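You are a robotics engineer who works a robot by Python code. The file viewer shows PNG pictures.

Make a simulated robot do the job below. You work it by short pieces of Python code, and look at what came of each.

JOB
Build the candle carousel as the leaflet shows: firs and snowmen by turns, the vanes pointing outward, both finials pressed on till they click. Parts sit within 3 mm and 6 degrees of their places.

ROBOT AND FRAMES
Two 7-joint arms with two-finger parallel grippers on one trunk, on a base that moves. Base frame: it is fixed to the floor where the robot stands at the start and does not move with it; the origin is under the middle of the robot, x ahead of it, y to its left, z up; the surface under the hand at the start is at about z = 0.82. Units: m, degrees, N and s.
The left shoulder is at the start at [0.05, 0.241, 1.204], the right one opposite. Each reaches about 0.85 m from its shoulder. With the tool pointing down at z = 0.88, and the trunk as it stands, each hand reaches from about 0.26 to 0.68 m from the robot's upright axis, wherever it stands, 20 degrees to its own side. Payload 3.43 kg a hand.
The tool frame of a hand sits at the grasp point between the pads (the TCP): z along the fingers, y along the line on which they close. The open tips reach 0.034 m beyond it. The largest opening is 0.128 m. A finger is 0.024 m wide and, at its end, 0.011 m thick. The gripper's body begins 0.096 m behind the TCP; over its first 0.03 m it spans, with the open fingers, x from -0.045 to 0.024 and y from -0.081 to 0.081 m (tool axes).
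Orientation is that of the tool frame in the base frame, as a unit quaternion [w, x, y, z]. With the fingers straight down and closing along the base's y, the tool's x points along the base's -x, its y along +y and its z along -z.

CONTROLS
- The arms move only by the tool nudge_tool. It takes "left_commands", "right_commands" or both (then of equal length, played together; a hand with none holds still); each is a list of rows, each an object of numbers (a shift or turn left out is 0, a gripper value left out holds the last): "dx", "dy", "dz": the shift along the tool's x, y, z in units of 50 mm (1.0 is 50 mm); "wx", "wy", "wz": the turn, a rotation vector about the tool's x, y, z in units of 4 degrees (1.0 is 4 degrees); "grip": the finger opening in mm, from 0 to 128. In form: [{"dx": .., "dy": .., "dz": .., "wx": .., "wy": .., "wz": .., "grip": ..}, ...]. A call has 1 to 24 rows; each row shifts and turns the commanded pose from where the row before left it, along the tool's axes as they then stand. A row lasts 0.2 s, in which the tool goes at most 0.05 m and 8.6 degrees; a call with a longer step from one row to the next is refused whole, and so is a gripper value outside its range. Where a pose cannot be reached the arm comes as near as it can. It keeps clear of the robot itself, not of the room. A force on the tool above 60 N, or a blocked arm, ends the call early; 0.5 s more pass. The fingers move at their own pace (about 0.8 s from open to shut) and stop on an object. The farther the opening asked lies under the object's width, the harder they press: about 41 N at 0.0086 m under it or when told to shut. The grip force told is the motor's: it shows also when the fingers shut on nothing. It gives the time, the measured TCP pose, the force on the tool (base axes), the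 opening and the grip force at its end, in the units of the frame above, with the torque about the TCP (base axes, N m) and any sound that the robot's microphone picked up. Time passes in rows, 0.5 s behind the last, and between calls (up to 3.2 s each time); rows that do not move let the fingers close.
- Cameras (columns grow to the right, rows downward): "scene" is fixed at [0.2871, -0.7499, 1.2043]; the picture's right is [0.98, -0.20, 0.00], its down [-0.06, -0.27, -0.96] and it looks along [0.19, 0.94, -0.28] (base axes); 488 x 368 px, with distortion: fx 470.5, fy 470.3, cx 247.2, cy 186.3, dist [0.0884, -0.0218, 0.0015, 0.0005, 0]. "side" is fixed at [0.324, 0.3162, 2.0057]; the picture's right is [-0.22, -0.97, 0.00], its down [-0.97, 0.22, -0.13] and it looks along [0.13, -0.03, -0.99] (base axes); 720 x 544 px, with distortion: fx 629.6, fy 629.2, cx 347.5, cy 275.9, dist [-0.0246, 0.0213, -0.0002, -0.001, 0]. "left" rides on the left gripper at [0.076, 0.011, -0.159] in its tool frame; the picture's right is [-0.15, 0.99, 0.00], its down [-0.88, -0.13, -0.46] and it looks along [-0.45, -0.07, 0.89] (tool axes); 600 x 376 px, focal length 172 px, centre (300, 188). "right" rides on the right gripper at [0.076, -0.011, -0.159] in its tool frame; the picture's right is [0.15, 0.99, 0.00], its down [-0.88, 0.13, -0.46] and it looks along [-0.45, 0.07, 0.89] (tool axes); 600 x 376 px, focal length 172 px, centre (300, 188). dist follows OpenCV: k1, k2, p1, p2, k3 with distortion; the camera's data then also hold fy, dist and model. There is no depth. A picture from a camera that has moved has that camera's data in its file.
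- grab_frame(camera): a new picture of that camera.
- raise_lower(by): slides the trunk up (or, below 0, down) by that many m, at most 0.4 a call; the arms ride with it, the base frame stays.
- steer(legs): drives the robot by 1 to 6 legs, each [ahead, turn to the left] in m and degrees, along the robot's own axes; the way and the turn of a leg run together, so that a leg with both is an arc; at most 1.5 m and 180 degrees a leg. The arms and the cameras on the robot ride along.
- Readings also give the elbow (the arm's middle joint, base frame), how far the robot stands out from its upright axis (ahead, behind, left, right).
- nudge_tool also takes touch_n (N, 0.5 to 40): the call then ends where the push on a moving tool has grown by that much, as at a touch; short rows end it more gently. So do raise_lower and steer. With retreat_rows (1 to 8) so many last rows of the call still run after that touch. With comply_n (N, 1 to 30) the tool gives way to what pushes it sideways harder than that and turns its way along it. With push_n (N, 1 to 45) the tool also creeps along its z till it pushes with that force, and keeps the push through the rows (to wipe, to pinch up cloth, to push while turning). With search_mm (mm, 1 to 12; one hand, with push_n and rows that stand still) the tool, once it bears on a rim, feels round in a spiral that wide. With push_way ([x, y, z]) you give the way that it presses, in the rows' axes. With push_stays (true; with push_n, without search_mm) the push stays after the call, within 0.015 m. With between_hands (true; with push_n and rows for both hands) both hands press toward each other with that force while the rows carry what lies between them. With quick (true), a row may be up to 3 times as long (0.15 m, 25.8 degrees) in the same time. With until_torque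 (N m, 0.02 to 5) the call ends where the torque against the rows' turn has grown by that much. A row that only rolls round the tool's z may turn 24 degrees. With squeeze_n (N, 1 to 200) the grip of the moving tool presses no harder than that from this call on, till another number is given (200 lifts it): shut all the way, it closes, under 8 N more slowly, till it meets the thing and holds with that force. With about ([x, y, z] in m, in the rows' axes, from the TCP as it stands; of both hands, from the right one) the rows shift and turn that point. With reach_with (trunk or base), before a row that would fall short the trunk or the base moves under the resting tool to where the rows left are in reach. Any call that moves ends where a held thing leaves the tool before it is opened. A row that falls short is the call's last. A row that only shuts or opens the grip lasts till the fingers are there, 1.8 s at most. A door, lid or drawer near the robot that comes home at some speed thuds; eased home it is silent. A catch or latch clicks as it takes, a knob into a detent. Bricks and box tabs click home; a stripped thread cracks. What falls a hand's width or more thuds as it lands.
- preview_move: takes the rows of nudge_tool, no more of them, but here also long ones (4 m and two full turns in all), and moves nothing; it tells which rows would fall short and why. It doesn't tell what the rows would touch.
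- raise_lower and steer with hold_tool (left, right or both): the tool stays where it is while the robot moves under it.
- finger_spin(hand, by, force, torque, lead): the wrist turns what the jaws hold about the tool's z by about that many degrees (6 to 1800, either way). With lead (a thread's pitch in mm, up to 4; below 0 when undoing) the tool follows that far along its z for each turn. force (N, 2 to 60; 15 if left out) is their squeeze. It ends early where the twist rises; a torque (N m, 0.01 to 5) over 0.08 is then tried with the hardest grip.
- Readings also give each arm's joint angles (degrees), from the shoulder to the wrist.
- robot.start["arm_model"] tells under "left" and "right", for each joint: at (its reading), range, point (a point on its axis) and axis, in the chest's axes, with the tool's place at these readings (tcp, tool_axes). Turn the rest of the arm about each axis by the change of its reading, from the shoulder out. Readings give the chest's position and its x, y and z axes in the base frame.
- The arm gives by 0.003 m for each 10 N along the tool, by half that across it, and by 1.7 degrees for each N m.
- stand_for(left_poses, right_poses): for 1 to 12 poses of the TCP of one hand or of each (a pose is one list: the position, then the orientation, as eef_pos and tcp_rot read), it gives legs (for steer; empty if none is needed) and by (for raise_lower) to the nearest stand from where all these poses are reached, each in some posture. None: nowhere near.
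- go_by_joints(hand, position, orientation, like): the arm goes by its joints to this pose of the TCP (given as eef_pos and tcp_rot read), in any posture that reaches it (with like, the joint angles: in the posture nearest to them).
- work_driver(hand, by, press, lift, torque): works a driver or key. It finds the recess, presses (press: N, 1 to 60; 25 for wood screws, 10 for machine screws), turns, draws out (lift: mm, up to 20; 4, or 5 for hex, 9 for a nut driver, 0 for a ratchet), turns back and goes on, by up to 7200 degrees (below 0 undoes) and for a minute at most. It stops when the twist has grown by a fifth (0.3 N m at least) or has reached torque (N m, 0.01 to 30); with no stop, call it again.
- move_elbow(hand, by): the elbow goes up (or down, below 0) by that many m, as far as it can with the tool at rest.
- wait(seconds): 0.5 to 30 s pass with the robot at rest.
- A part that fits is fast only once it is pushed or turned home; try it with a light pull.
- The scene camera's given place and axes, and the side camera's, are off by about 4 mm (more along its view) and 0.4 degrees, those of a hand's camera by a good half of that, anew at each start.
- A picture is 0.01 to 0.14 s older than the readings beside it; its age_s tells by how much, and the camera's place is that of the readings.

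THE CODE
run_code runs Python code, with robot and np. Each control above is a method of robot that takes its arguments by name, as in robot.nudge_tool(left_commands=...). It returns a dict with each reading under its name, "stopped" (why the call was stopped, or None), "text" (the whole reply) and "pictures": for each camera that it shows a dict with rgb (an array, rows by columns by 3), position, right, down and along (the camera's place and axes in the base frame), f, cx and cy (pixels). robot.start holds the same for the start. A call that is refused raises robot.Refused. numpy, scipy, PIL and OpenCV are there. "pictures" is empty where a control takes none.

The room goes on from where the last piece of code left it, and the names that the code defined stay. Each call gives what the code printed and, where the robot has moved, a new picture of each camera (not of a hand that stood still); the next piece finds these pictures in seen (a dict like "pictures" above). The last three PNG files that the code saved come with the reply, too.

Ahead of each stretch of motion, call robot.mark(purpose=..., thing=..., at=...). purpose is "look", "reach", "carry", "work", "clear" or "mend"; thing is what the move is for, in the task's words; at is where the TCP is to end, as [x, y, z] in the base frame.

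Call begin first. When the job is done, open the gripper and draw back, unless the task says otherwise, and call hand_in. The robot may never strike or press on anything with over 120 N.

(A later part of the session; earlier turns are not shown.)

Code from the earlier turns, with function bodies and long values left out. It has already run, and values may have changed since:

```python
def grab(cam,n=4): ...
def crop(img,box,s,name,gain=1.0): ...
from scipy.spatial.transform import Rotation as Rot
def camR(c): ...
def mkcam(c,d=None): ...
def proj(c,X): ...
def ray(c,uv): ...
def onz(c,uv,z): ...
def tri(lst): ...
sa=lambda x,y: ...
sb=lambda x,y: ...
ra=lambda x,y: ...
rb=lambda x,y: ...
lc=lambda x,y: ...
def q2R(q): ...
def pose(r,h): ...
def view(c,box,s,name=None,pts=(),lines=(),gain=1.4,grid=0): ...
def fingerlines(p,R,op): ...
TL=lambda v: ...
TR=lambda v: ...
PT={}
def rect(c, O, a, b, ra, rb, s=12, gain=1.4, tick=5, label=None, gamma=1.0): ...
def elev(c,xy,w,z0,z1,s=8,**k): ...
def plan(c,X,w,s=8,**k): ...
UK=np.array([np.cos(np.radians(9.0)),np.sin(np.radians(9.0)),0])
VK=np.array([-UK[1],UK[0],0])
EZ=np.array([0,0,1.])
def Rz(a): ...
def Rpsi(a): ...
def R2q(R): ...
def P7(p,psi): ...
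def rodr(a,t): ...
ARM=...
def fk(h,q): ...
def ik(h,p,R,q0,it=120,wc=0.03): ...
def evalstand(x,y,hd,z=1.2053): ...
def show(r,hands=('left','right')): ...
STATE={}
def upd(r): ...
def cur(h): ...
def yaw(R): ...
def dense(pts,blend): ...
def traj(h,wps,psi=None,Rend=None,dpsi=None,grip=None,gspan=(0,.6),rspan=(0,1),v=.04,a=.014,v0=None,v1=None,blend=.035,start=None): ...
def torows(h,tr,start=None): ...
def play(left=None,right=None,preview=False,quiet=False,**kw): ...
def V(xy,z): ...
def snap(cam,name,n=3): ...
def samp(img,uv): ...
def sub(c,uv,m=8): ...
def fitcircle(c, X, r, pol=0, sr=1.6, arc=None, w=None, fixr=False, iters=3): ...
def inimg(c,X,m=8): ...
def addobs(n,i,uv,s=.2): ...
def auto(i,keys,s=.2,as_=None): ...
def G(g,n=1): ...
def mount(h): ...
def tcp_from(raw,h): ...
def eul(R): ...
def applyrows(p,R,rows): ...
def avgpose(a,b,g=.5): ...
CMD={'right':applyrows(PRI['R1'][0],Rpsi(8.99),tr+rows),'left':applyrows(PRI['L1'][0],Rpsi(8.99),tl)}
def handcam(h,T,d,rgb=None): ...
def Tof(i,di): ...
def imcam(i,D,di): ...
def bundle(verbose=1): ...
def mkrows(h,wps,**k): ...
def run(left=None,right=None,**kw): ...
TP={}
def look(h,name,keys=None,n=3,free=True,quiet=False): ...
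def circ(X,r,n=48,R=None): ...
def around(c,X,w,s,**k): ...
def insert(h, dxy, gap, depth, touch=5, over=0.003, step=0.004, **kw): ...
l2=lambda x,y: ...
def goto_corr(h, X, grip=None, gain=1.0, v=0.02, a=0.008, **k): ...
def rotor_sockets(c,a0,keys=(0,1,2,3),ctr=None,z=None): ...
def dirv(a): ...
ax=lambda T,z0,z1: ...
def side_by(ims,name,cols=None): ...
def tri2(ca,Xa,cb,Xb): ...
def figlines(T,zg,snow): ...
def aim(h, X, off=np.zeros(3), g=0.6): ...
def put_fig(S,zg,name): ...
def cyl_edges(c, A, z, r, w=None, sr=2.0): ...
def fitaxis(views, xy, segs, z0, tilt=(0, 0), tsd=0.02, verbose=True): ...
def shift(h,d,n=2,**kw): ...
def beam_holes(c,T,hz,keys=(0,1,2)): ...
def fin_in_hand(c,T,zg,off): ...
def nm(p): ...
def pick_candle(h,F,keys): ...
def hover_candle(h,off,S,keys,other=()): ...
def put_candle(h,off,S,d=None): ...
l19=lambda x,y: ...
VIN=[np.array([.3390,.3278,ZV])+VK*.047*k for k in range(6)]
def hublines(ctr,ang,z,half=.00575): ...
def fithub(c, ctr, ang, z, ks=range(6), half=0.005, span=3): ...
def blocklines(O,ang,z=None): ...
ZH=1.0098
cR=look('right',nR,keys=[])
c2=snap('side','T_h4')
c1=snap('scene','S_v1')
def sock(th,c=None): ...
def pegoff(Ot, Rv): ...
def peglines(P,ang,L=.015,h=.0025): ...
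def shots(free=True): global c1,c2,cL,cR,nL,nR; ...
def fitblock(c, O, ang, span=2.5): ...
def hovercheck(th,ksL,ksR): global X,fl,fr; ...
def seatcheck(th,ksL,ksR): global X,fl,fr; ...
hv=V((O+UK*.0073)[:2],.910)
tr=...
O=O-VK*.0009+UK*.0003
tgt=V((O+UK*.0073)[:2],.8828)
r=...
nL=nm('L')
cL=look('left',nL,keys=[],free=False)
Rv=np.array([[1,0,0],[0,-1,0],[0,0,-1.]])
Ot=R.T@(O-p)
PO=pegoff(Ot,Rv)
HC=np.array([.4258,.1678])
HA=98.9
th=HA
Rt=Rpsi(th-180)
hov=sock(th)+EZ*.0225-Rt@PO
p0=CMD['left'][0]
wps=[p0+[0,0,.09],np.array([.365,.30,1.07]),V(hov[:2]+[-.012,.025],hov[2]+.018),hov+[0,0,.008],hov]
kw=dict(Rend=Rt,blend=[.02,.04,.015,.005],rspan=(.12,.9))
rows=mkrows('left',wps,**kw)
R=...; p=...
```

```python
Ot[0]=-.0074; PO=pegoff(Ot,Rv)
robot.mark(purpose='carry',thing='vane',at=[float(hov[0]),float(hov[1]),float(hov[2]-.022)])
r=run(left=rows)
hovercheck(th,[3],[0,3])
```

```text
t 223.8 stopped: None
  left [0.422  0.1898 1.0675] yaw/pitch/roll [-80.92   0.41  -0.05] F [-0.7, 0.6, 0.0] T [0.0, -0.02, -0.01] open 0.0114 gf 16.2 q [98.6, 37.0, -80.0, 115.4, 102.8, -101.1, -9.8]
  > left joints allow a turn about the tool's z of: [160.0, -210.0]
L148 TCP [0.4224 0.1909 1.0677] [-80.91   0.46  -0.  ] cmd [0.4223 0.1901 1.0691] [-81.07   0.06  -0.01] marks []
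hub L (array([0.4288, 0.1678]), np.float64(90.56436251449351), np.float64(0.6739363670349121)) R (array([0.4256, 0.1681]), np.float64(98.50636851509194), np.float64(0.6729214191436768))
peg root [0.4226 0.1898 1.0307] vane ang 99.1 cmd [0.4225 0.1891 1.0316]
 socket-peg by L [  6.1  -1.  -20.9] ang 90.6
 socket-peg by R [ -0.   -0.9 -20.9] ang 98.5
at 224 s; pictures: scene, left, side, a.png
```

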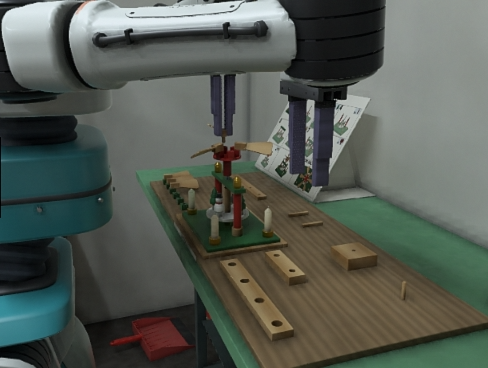

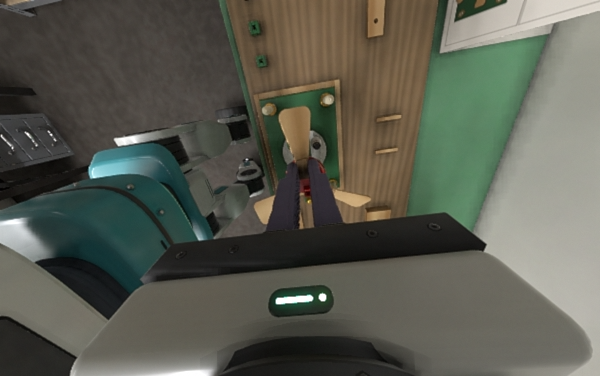

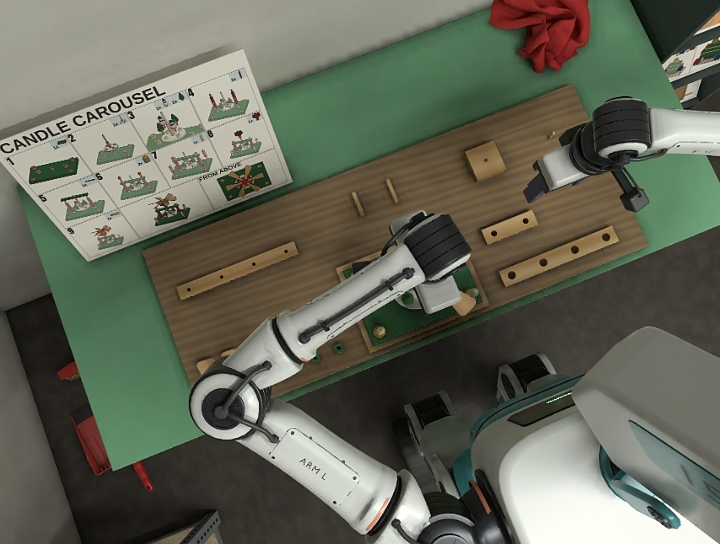

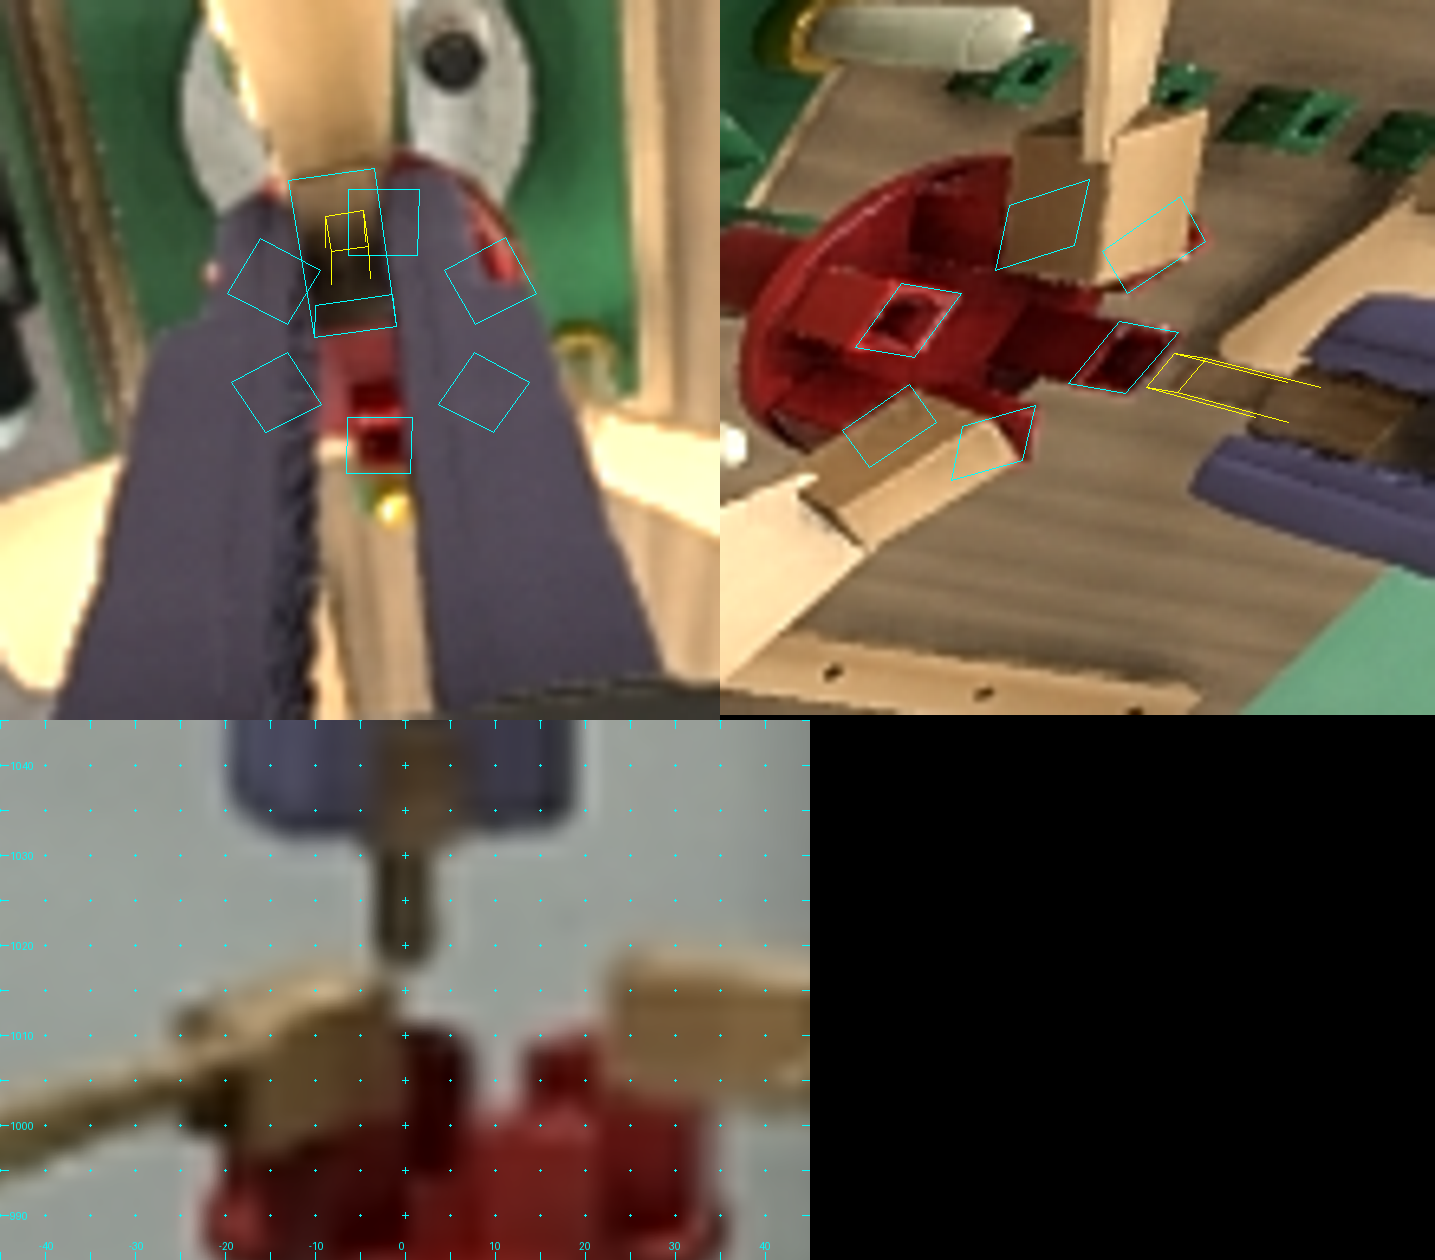

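```python
r=insert('left',[0,-.0008],.007,.0135,touch=3,over=.004,step=.003)
seatcheck(th,[3],[3])
```

```text
t 226.1 stopped: stopped in row 8 (left hand): the force on the tool changed by as much as was asked; the commanded pose now lies on the row's line, as far along as the tool got
  left [0.4211 0.1897 1.0483] yaw/pitch/roll [-81.08   0.4    0.11] F [0.2, -0.5, 0.2] T [0.03, -0.02, -0.02] open 0.0114 gf 15.3 q [97.8, 37.5, -82.6, 116.5, 100.9, -98.3, -9.9]
  > left joints allow a turn about the tool's z of: [160.0, -180.0]
  > stopped in row 8 (left hand): the force on the tool changed by as much as was asked; the commanded pose now lies on the row's line, as far along as the tool got
  went down 19.4 mm (seat expected at 20.5)
L152 TCP [0.4216 0.1896 1.0481] [-81.08   0.36   0.13] cmd [0.4219 0.1896 1.0483] [-81.04   0.25   0.03] marks []
hub L (array([0.4274, 0.1676]), np.float64(97.7685636522916), np.float64(0.7425534725189209))
peg root [0.4218 0.1885 1.0111] socket-peg [ 2.7 -0.  -1.3]
at 226 s; pictures: scene, left, side, a.png
```

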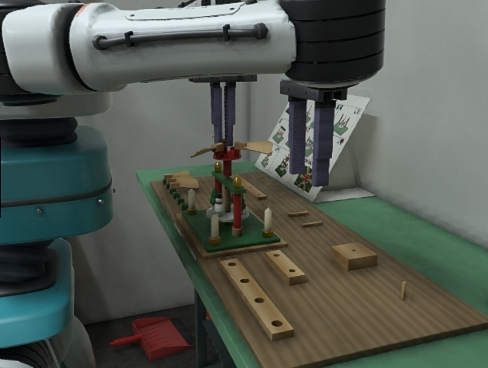

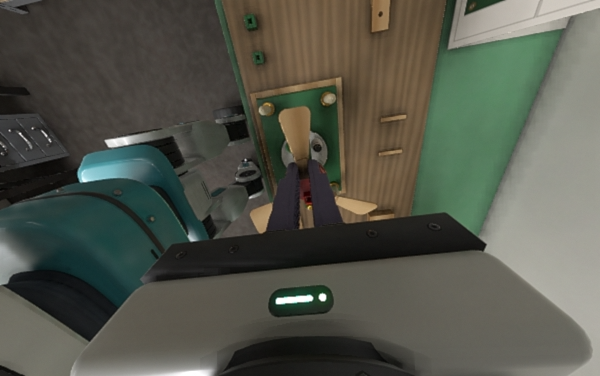

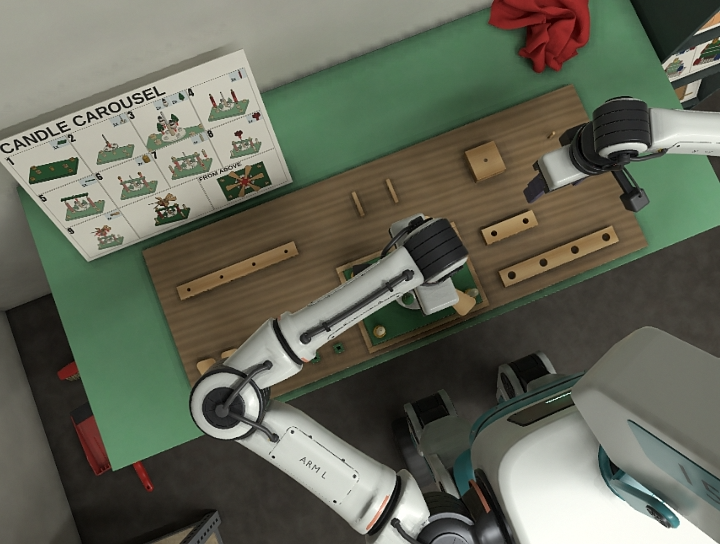

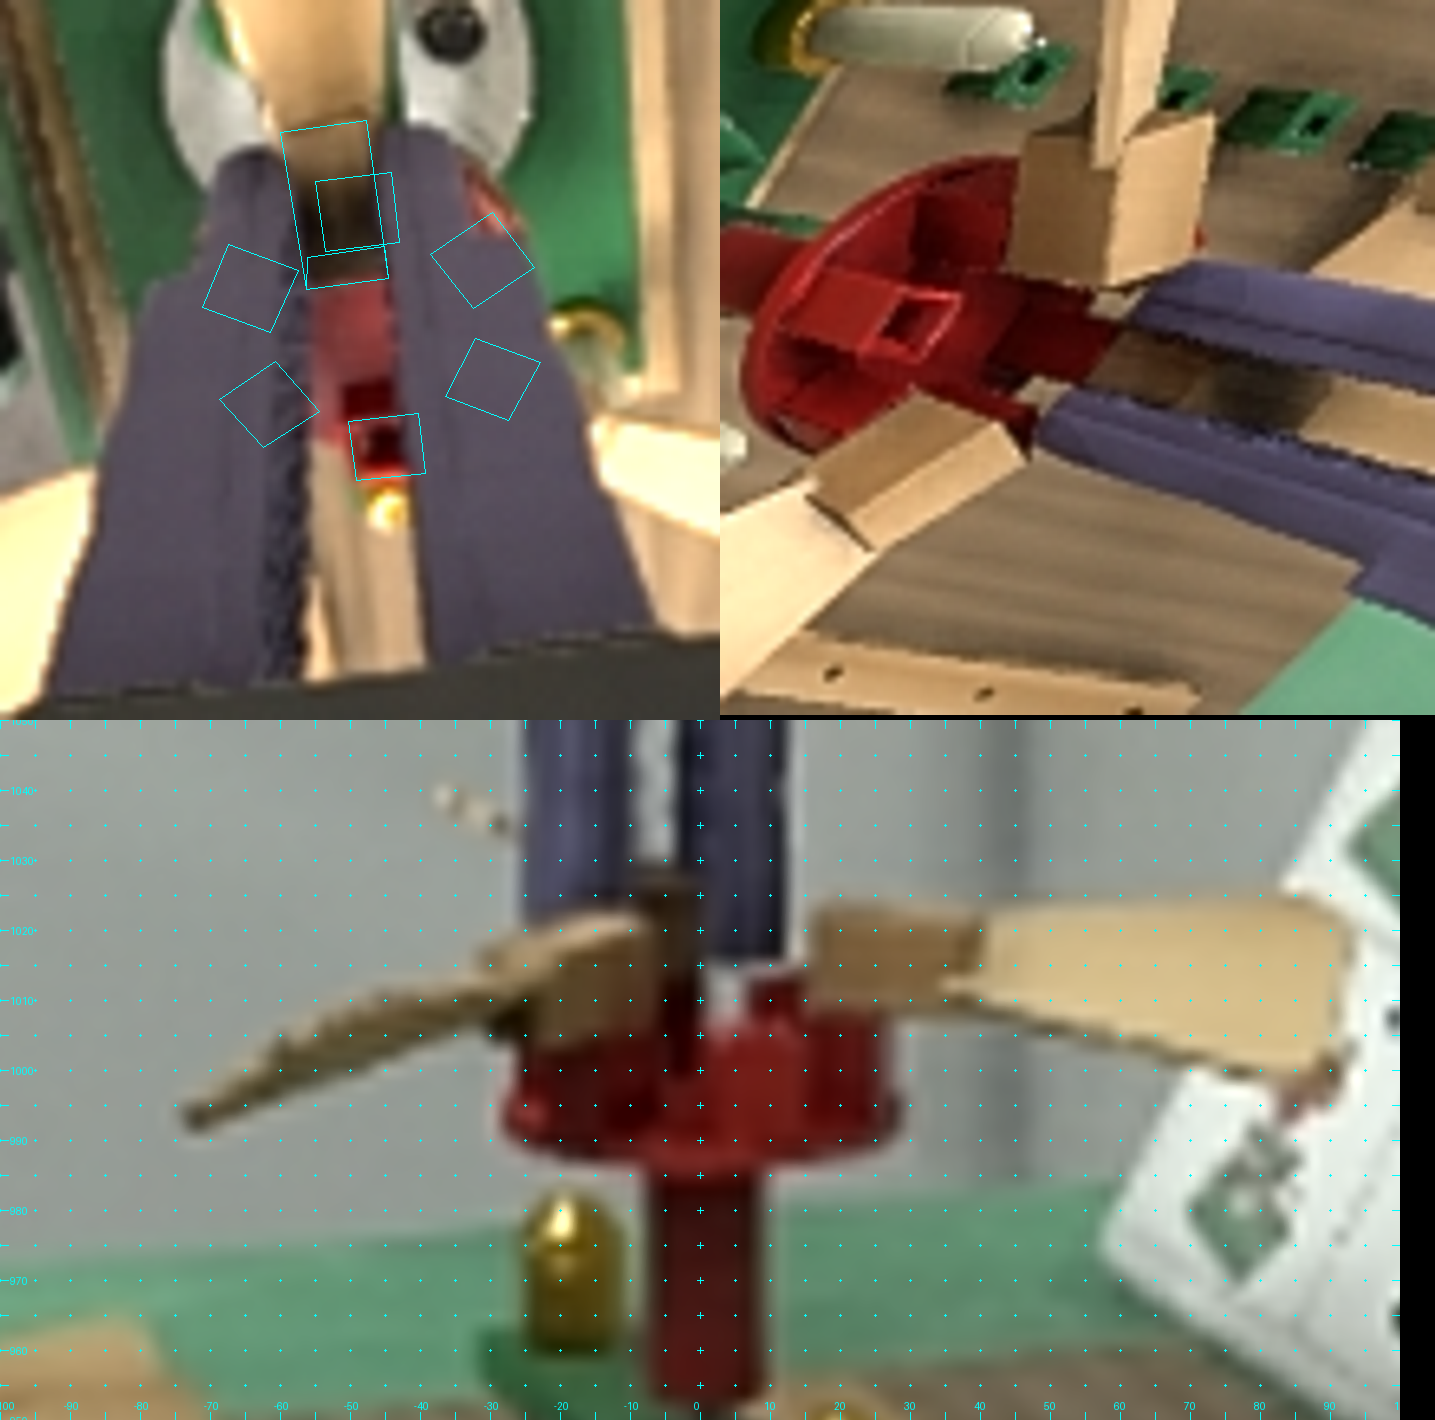

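```python
LAM=25.
def Rlean(psi,lam=LAM): return Rpsi(psi)@Rot.from_euler('y',-lam,degrees=True).as_matrix()
U0,D0=.0075,.0067
def leanpick(O,lam=LAM):
    R=Rlean(9,lam); return O+UK*U0-EZ*D0-R@np.array([.012,0,.034]),R
O=VIN[3]+UK*.0005-VK*.0003
pk,Rk=leanpick(O); print(pk,Rk.round(3),yaw(Rk))
hv=pk+EZ*.025
p0=CMD['left'][0]
wps=[p0+[0,0,.04],np.array([.385,.32,1.085]),hv+[0.005,-.01,.07],hv]
kw=dict(Rend=Rk,blend=[.015,.05,.025],rspan=(.1,.85))
rows=mkrows('left',wps,**kw)
print(len(rows),robot.preview_move(left_commands=rows)['text'])
def pv(poses):
    st=CMD['left']; rows_=[]
    for p,R,dps in poses:
        tr=traj('left',[p],Rend=R,dpsi=dps,start=st,v=.15,a=.1)
        n=len(tr); idx=sorted(set([int(round(n*f))-1 for f in(.34,.67,1)])-{-1}); tr=[tr[i] for i in idx]
        rows_+=torows('left',tr,start=st); st=(p,R)
    return robot.preview_move(left_commands=rows_)['text']
for k,(t_,dps) in zip((3,4,5),((279,-90),(39,30),(159,-210))):
    pk_,_=leanpick(VIN[k]); Rv_=Rk.T@np.stack([UK,VK,EZ],1); PO_=pegoff(Rk.T@(VIN[k]-pk_),Rv_)
    Rt_=Rlean(t_); ps=sock(t_)-Rt_@PO_
    print(k,pk_,ps,pv([(pk_+EZ*.1,Rk,None),(pk_,Rk,None),(ps+EZ*.045,Rt_,dps),(ps,Rt_,None)]))
```

```text
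[0.3214 0.4675 0.8867] [[-0.895 -0.156  0.417]
 [-0.142  0.988  0.066]
 [-0.423  0.    -0.906]] 9.0
19 every row is in reach
3 [0.3209 0.4677 0.8867] [0.4288 0.149  1.051 ] every row is in reach
4 [0.3135 0.5141 0.8867] [0.4406 0.1798 1.051 ] left hand would fall short: row 6, 7, 8, 9 (row 6: joint 4 at its end (1 is at the shoulder); short by 0.053 m and 4.0 degrees; another posture of the arm reaches the last pose; with reach_with the robot looks for a place from which the rows are in reach)
5 [0.3062 0.5605 0.8867] [0.4081 0.1746 1.051 ] every row is in reach
at 226 s; pictures: scene, side
```

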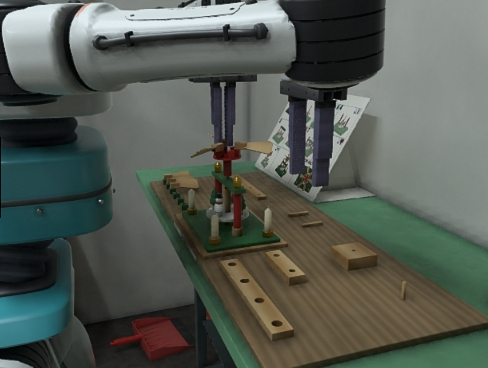

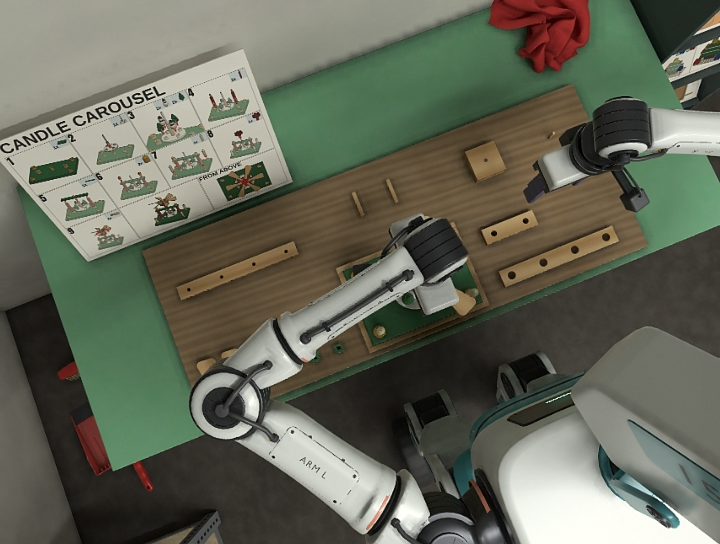

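```python
print([k for k in STATE if 'joint' in k or 'chest' in k]); print(ARM['left']['rg'].T)
qk=[k for k in STATE if k.startswith('left') and 'joint' in k][0]
def simpath(tr,q0,show=True):
    q=np.array(q0,float); out=[]
    for p,R,g in tr:
        q,e,ea,el=ik('left',p,R,q,it=30); out.append(q)
        if show: print(p.round(3),eul(R).round(0),q.round(0),round(e*1e3,1),round(ea,1))
    return np.array(out)
q0=np.array(STATE[qk]); print(fk('left',q0)[0],cur('left')[0])
Q=simpath(traj('left',wps,start=CMD['left'],**kw),q0)
```

```text
['left_joint angles', 'right_joint angles', 'chest position', 'chest axes', "left joints allow a turn about the tool's z of", "right joints allow a turn about the tool's z of"]
[[ -66.  -23. -147.    2. -164. -115. -172.]
 [ 170.  147.  147.  144.  164.  115.  172.]]
[ 0.3755  0.1265 -0.1528] [0.4211 0.1897 1.0483]
[0.422 0.19  1.062] [-81.   0.   0.] [ 157.    1.  -72.   13.  120. -112.  -41.] 678.1 47.0
[0.42  0.196 1.087] [-81.   0.   0.] [ 163.    4.  -71.   13.  119. -112.  -39.] 658.6 53.1
[0.414 0.217 1.088] [-75.   0.   2.] [ 167.    7.  -72.   13.  117. -113.  -37.] 637.2 56.8
[0.408 0.238 1.087] [-69.  -1.   3.] [ 168.    9.  -72.   13.  115. -113.  -35.] 628.4 57.4
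[0.402 0.259 1.087] [-62.  -1.   5.] [ 168.   10.  -73.   13.  113. -113.  -33.] 624.8 56.5
[0.396 0.28  1.086] [-56.  -3.   6.] [ 169.   11.  -74.   13.  110. -113.  -31.] 622.8 55.0
[0.39  0.301 1.083] [-50.  -4.   8.] [ 169.   12.  -76.   13.  107. -114.  -29.] 619.8 53.1
[0.383 0.321 1.077] [-44.  -6.   8.] [ 169.   12.  -77.   13.  104. -114.  -27.] 614.8 50.7
[0.376 0.34  1.068] [-38.  -8.   9.] [ 169.   12.  -79.   13.  100. -114.  -25.] 607.5 48.0
[0.369 0.357 1.057] [-32. -11.   9.] [ 169.   13.  -81.   13.   97. -115.  -24.] 597.9 45.1
[0.362 0.374 1.045] [-26. -13.   9.] [ 169.   13.  -83.   13.   93. -115.  -23.] 587.1 42.2
[0.355 0.39  1.032] [-19. -15.   8.] [ 170.   13.  -85.   13.   90. -115.  -22.] 575.5 39.7
[0.348 0.407 1.02 ] [-13. -18.   7.] [ 170.   13.  -87.   13.   87. -115.  -21.] 563.7 37.5
[0.341 0.423 1.007] [ -7. -20.   6.] [ 170.   13.  -89.   13.   84. -115.  -20.] 552.3 35.5
[0.334 0.44  0.995] [ -0. -22.   4.] [ 170.   13.  -91.   13.   81. -115.  -18.] 541.5 33.9
[0.328 0.453 0.979] [  7. -24.   1.] [ 170.   14.  -93.   13.   79. -115.  -17.] 527.1 32.7
[0.324 0.462 0.949] [  9. -25.   0.] [ 170.   14.  -95.   13.   76. -115.  -16.] 497.8 31.8
[0.322 0.466 0.924] [  9. -25.   0.] [ 170.   14.  -96.   13.   75. -115.  -15.] 472.6 31.4
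[0.321 0.467 0.912] [  9. -25.   0.] [ 170.   14.  -97.   13.   73. -115.  -16.] 460.4 31.4
at 226 s; pictures: none, as the robot has not moved
```

```python
cp=np.array(STATE['chest position']); ca=STATE['chest axes']; print(cp,ca)
CA=np.array([ca[k] for k in 'xyz']).T if isinstance(ca,dict) else np.array(ca).reshape(3,3).T
print(CA@fk('left',q0)[0]+cp,cur('left')[0])
def simpath(tr,q0,show=True):
    q=np.array(q0,float); out=[]
    for p,R,g in tr:
        q,e,ea,el=ik('left',CA.T@(p-cp),CA.T@R,q,it=30); out.append(q)
        if show: print(p.round(3),eul(R).round(0),q.round(0),round(e*1e3,1),round(ea,1))
    return np.array(out)
Q=simpath(traj('left',wps,start=CMD['left'],**kw),q0)
```

```text
[0.0709 0.0057 1.2002] [[0.9878, 0.1559, 0.0001], [-0.1559, 0.9878, 0.0], [-0.0001, 0.0, 1.0]]
[0.4221 0.1892 1.0475] [0.4211 0.1897 1.0483]
[0.422 0.19  1.062] [-81.   0.   0.] [101.  38. -84. 116. 104. -98. -10.] 0.0 0.0
[0.42  0.196 1.087] [-81.   0.   0.] [106.  38. -85. 115. 108. -99. -12.] 0.0 0.0
[0.414 0.217 1.088] [-75.   0.   2.] [109.  43. -87. 118. 108. -97.  -8.] 0.0 0.0
[0.408 0.238 1.087] [-69.  -1.   3.] [111.  48. -89. 121. 107. -96.  -3.] 0.0 0.0
[0.402 0.259 1.087] [-62.  -1.   5.] [113.  53. -91. 124. 106. -95.   1.] 0.0 0.0
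[0.396 0.28  1.086] [-56.  -3.   6.] [115.  58. -93. 126. 105. -95.   4.] 0.0 0.0
[0.39  0.301 1.083] [-50.  -4.   8.] [116.  63. -94. 129. 104. -94.   8.] 0.0 0.0
[0.383 0.321 1.077] [-44.  -6.   8.] [117.  68. -95. 131. 101. -94.  11.] 0.0 0.0
[0.376 0.34  1.068] [-38.  -8.   9.] [117.  73. -97. 134.  99. -93.  14.] 0.0 0.0
[0.369 0.357 1.057] [-32. -11.   9.] [117.  79. -98. 136.  95. -92.  17.] 0.0 0.0
[0.362 0.374 1.045] [-26. -13.   9.] [116.  85. -99. 138.  91. -90.  20.] 0.0 0.0
[0.355 0.39  1.032] [-19. -15.   8.] [ 115.   90. -100.  140.   88.  -88.   23.] 0.0 0.0
[0.348 0.407 1.02 ] [-13. -18.   7.] [ 113.   96. -101.  141.   84.  -86.   24.] 0.0 0.0
[0.341 0.423 1.007] [ -7. -20.   6.] [ 112.  102. -103.  142.   81.  -83.   26.] 0.0 0.0
[0.334 0.44  0.995] [ -0. -22.   4.] [ 111.  107. -104.  142.   78.  -80.   27.] 0.0 0.0
[0.328 0.453 0.979] [  7. -24.   1.] [ 110.  112. -107.  142.   74.  -76.   29.] 0.0 0.0
[0.324 0.462 0.949] [  9. -25.   0.] [ 107.  114. -112.  140.   68.  -69.   29.] 0.0 0.0
[0.322 0.466 0.924] [  9. -25.   0.] [ 106.  115. -117.  139.   64.  -64.   29.] 0.0 0.0
[0.321 0.467 0.912] [  9. -25.   0.] [ 105.  115. -120.  138.   62.  -62.   30.] 0.0 0.0
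at 226 s; pictures: none, as the robot has not moved
```

```python
qa=Q[-1]
for k in (3,4,5):
  for t_,dps in ((279,-90),(39,30),(159,-210)):
    pk_,_=leanpick(VIN[k]); Rv_=Rk.T@np.stack([UK,VK,EZ],1); PO_=pegoff(Rk.T@(VIN[k]-pk_),Rv_)
    Rt_=Rlean(t_); ps=sock(t_)-Rt_@PO_
    qs=simpath([(pk_,Rk,None)],qa,False)[-1]
    w=[pk_+[0,0,.045],np.array([.43,.39,1.07]),V(ps[:2]+[.005,.04],1.11),ps+EZ*.035,ps]
    tr=traj('left',w,Rend=Rt_,dpsi=dps,start=(pk_,Rk),blend=[.02,.07,.02,.008],rspan=(.08,.85))
    Q2=simpath(tr,qs,False); print(k,t_,len(tr),'start',qs.round(0),'end',Q2[-1].round(0),'maxJ4',Q2[:,3].max().round(0),'minJ6',Q2[:,5].min().round(0),'J1',Q2[:,0].max().round(0))
```

```text
3 279 16 start [ 103.  113. -124.  136.   57.  -57.   32.] end [109.  49. -99. 121. 112. -65. -22.] maxJ4 139.0 minJ6 -77.0 J1 116.0
3 39 15 start [ 103.  113. -124.  136.   57.  -57.   32.] end [ 120.   25. -105.  125.   91.  -89.  126.] maxJ4 141.0 minJ6 -94.0 J1 124.0
3 159 31 start [ 103.  113. -124.  136.   57.  -57.   32.] end [ 123.   17. -120.   96.  135.  -92. -147.] maxJ4 139.0 minJ6 -102.0 J1 126.0
4 279 17 start [ 104.  117. -121.  129.   65.  -56.   19.] end [108.  49. -98. 121. 112. -65. -21.] maxJ4 132.0 minJ6 -77.0 J1 115.0
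4 39 15 start [ 104.  117. -121.  129.   65.  -56.   19.] end [ 119.   25. -104.  125.   91.  -89.  126.] maxJ4 137.0 minJ6 -95.0 J1 123.0
4 159 31 start [ 104.  117. -121.  129.   65.  -56.   19.] end [ 123.   17. -120.   96.  135.  -91. -147.] maxJ4 132.0 minJ6 -102.0 J1 126.0
5 279 17 start [ 103.  118. -118.  121.   73.  -55.    7.] end [108.  49. -97. 121. 112. -66. -21.] maxJ4 126.0 minJ6 -78.0 J1 113.0
5 39 16 start [ 103.  118. -118.  121.   73.  -55.    7.] end [ 119.   25. -104.  125.   91.  -90.  126.] maxJ4 135.0 minJ6 -96.0 J1 123.0
5 159 31 start [ 103.  118. -118.  121.   73.  -55.    7.] end [ 123.   17. -120.   96.  135.  -91. -147.] maxJ4 124.0 minJ6 -103.0 J1 126.0
at 226 s; pictures: none, as the robot has not moved
```

```python
wps=[p0+[0,0,.04],np.array([.405,.34,1.08]),hv+[0.012,-.005,.06],hv]
kw=dict(Rend=Rk,blend=[.015,.06,.025],rspan=(.1,.85))
rows=mkrows('left',wps,**kw)
t=robot.preview_move(left_commands=rows)['text']; print(len(rows),t)
assert 'every row' in t
robot.mark(purpose='clear',thing='vane',at=[.421,.192,1.085])
r=run(left=G(22))
robot.mark(purpose='reach',thing='vane',at=[float(x) for x in pk])
r=run(left=rows)
shots()
print(fitblock(cL,O,9))
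for c,ks in ((c2,[1,3,5]),(cR,[3])): print(fithub(c,HC,HA,ZH,ks=ks))
p,R=TP['left']
side_by([around(cL,O+UK*.015,36,10,lines=blocklines(O,9)+fingerlines(p,R,STATE['left_opening'])),around(c2,V(HC,ZH),60,6,lines=hublines(HC,HA,ZH)),elev(c1,HC,100,930,1050,7)],'a.png',2)
```

```text
19 every row is in reach
t 226.9 stopped: None
  left [0.4211 0.1896 1.0483] yaw/pitch/roll [-80.92   0.24   0.1 ] F [-0.1, 0.3, 0.1] T [-0.02, 0.02, -0.01] open 0.0224 gf 0.1 q [97.8, 37.5, -82.6, 116.5, 100.9, -98.3, -9.8]
  > left joints allow a turn about the tool's z of: [160.0, -180.0]
t 231.3 stopped: None
  left [0.3217 0.4659 0.9098] yaw/pitch/roll [  9.11 -25.13  -0.27] F [-0.1, 0.2, -0.5] T [-0.01, 0.03, -0.04] open 0.0224 gf 0.1 q [81.8, 111.3, -102.1, 138.2, 62.6, -53.0, 34.9]
  > left joints allow a turn about the tool's z of: [210.0, -140.0]
L156 TCP [0.3215 0.4657 0.9093] [  9.14 -25.17  -0.24] cmd [0.3213 0.4672 0.9114] [  9.03 -25.03  -0.04] marks []
(np.float64(0.3000000000000025), np.float64(-1.0999999999999988), array([15., 46., 19.], dtype=float32))
(array([0.4253, 0.1698]), np.float64(97.76040671605939), np.float64(0.7472195625305176))
(array([0.4236, 0.1698]), np.float64(103.48010570771383), np.float64(0.7366123199462891))
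at 231 s; pictures: scene, left, side, a.png
```

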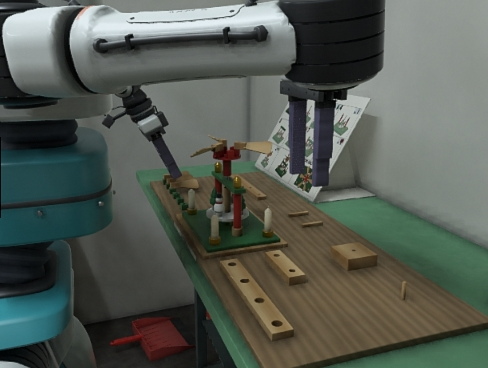

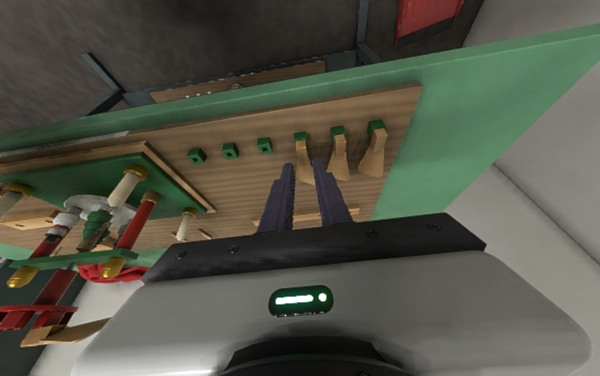

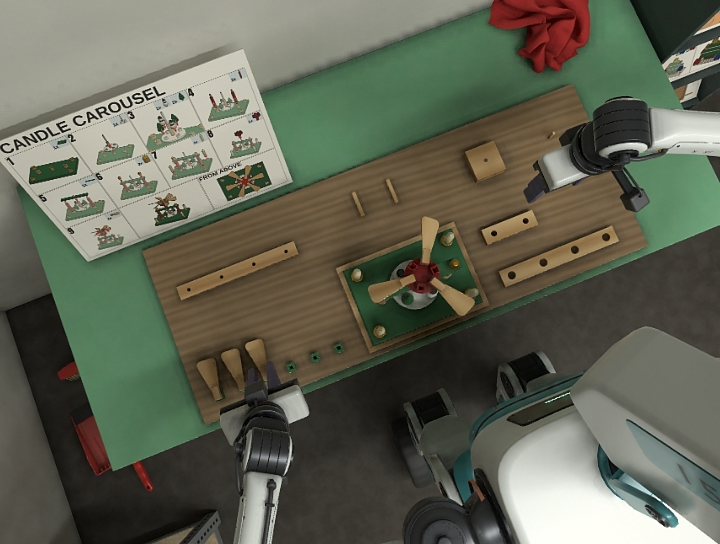

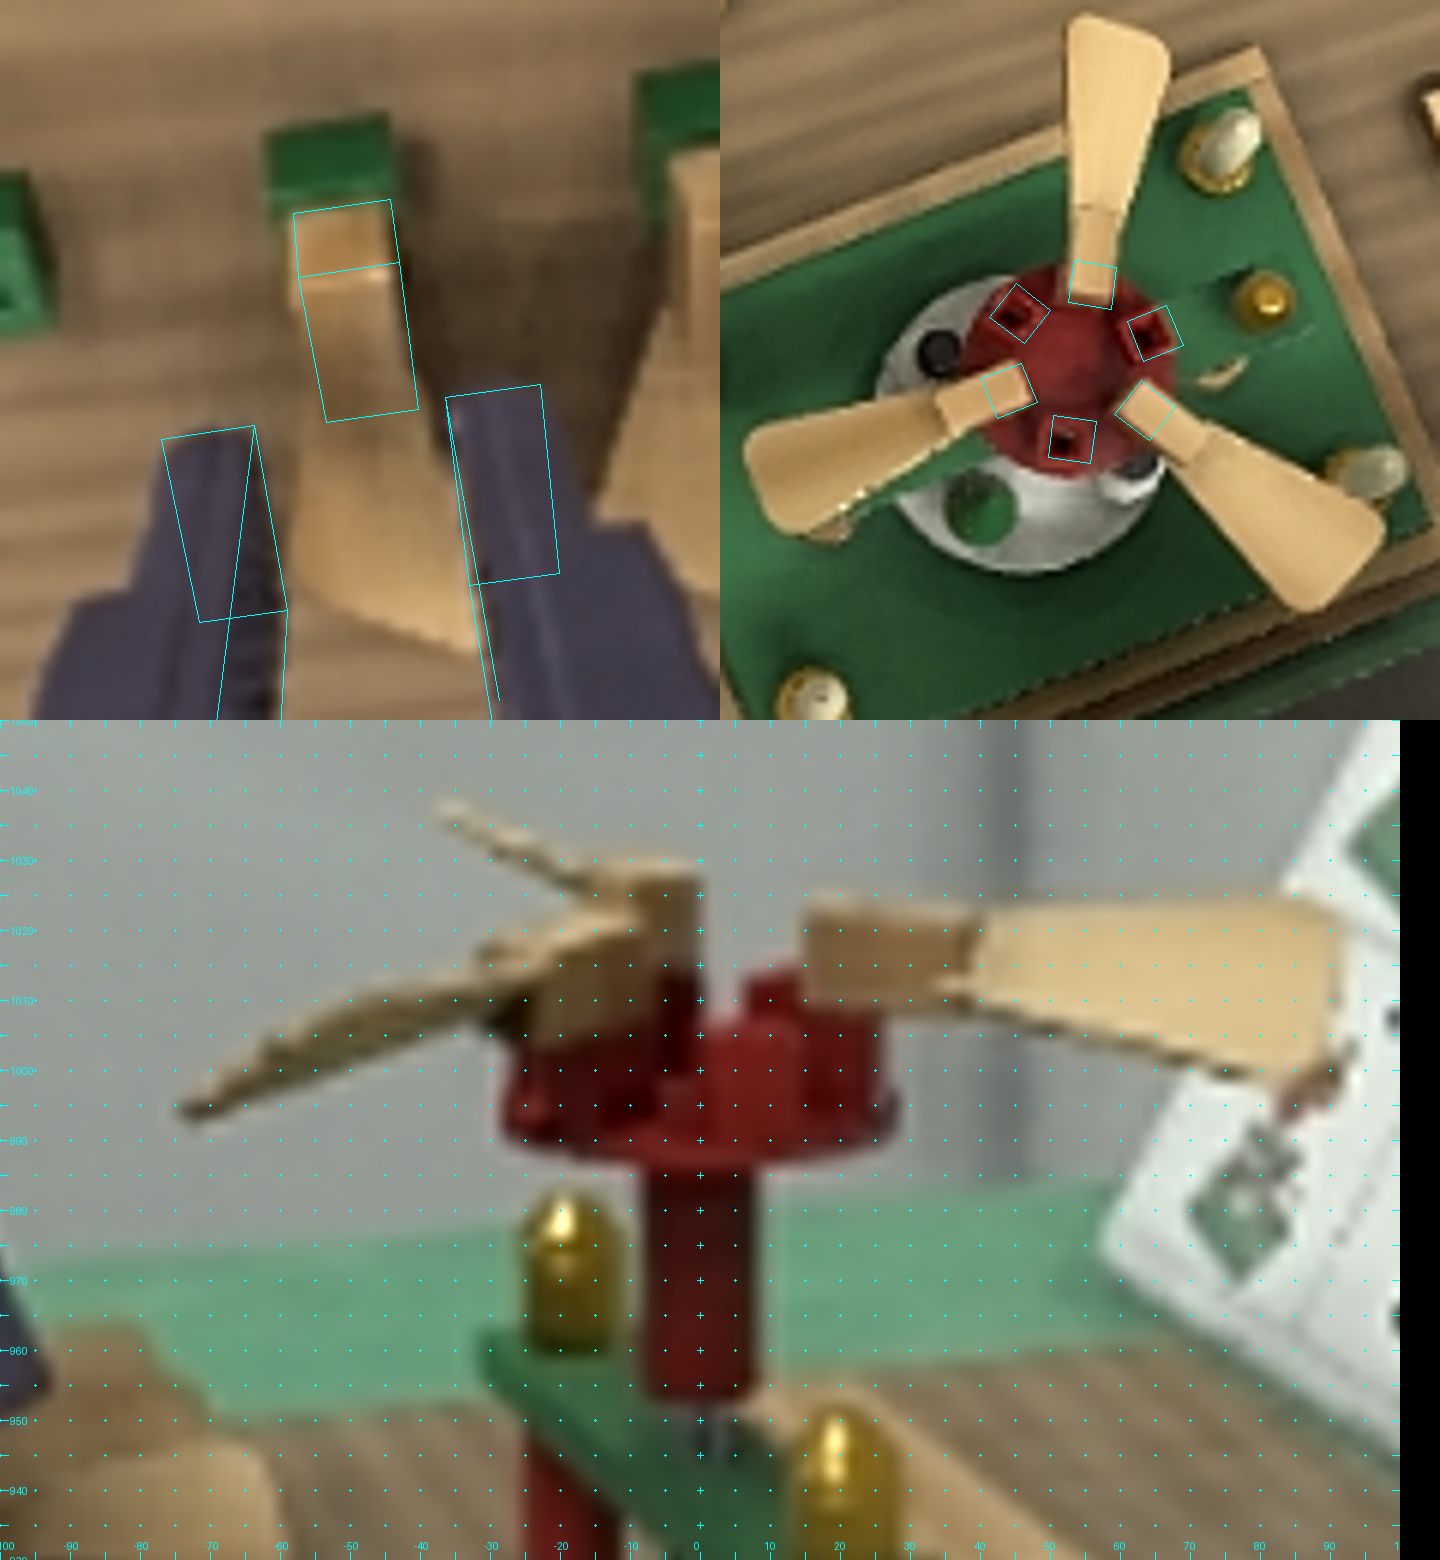

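```python
O=O-VK*.0008+UK*.0002
pk,_=leanpick(O)
def leandown(pk,g=.45):
    C=CMD['left'][0]; e=TP['left'][0]-C
    tgt=pk-g*e
    return mkrows('left',[V(tgt[:2],C[2]*.55+tgt[2]*.45),tgt],Rend=Rk,v=.02,a=.008,blend=.01)
r=run(left=leandown(pk),touch_n=6)
nL=nm('L'); cL=look('left',nL,keys=[],free=False); c1=snap('scene',nm('S')); nR=nm('R'); cR=look('right',nR,keys=[],quiet=True)
p,R=TP['left']; cn=p+R@[.012,0,.034]-O; print('corner u,v,z',np.array([cn@UK,cn@VK,cn[2]])*1e3)
print(fitblock(cL,O,9))
side_by([around(cL,O+UK*.012,24,15,lines=blocklines(O,9)+fingerlines(p,R,STATE['left_opening'])),around(cL,O+UK*.012,24,15),around(c1,O+UK*.012,24,15,lines=blocklines(O,9)+fingerlines(p,R,STATE['left_opening'])),around(c1,O+UK*.012,24,15)],'a.png',2)
```

```text
t 232.6 stopped: None
  left [0.3214 0.4659 0.886 ] yaw/pitch/roll [  9.11 -25.13  -0.27] F [-0.9, -0.4, 1.4] T [0.0, -0.03, -0.02] open 0.0224 gf 0.1 q [82.1, 109.4, -107.7, 136.6, 57.3, -49.9, 37.6]
  > left joints allow a turn about the tool's z of: [220.0, -140.0]
L160 TCP [0.3216 0.4661 0.8867] [  9.08 -25.13  -0.24] cmd [0.3217 0.467  0.8871] [  9.02 -25.02  -0.04] marks []
corner u,v,z [ 7.3017 -0.6674 -6.6704]
(np.float64(-0.8999999999999986), np.float64(1.3000000000000034), array([ 5., 27., -2.], dtype=float32))
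at 233 s; pictures: scene, left, side, a.png
```

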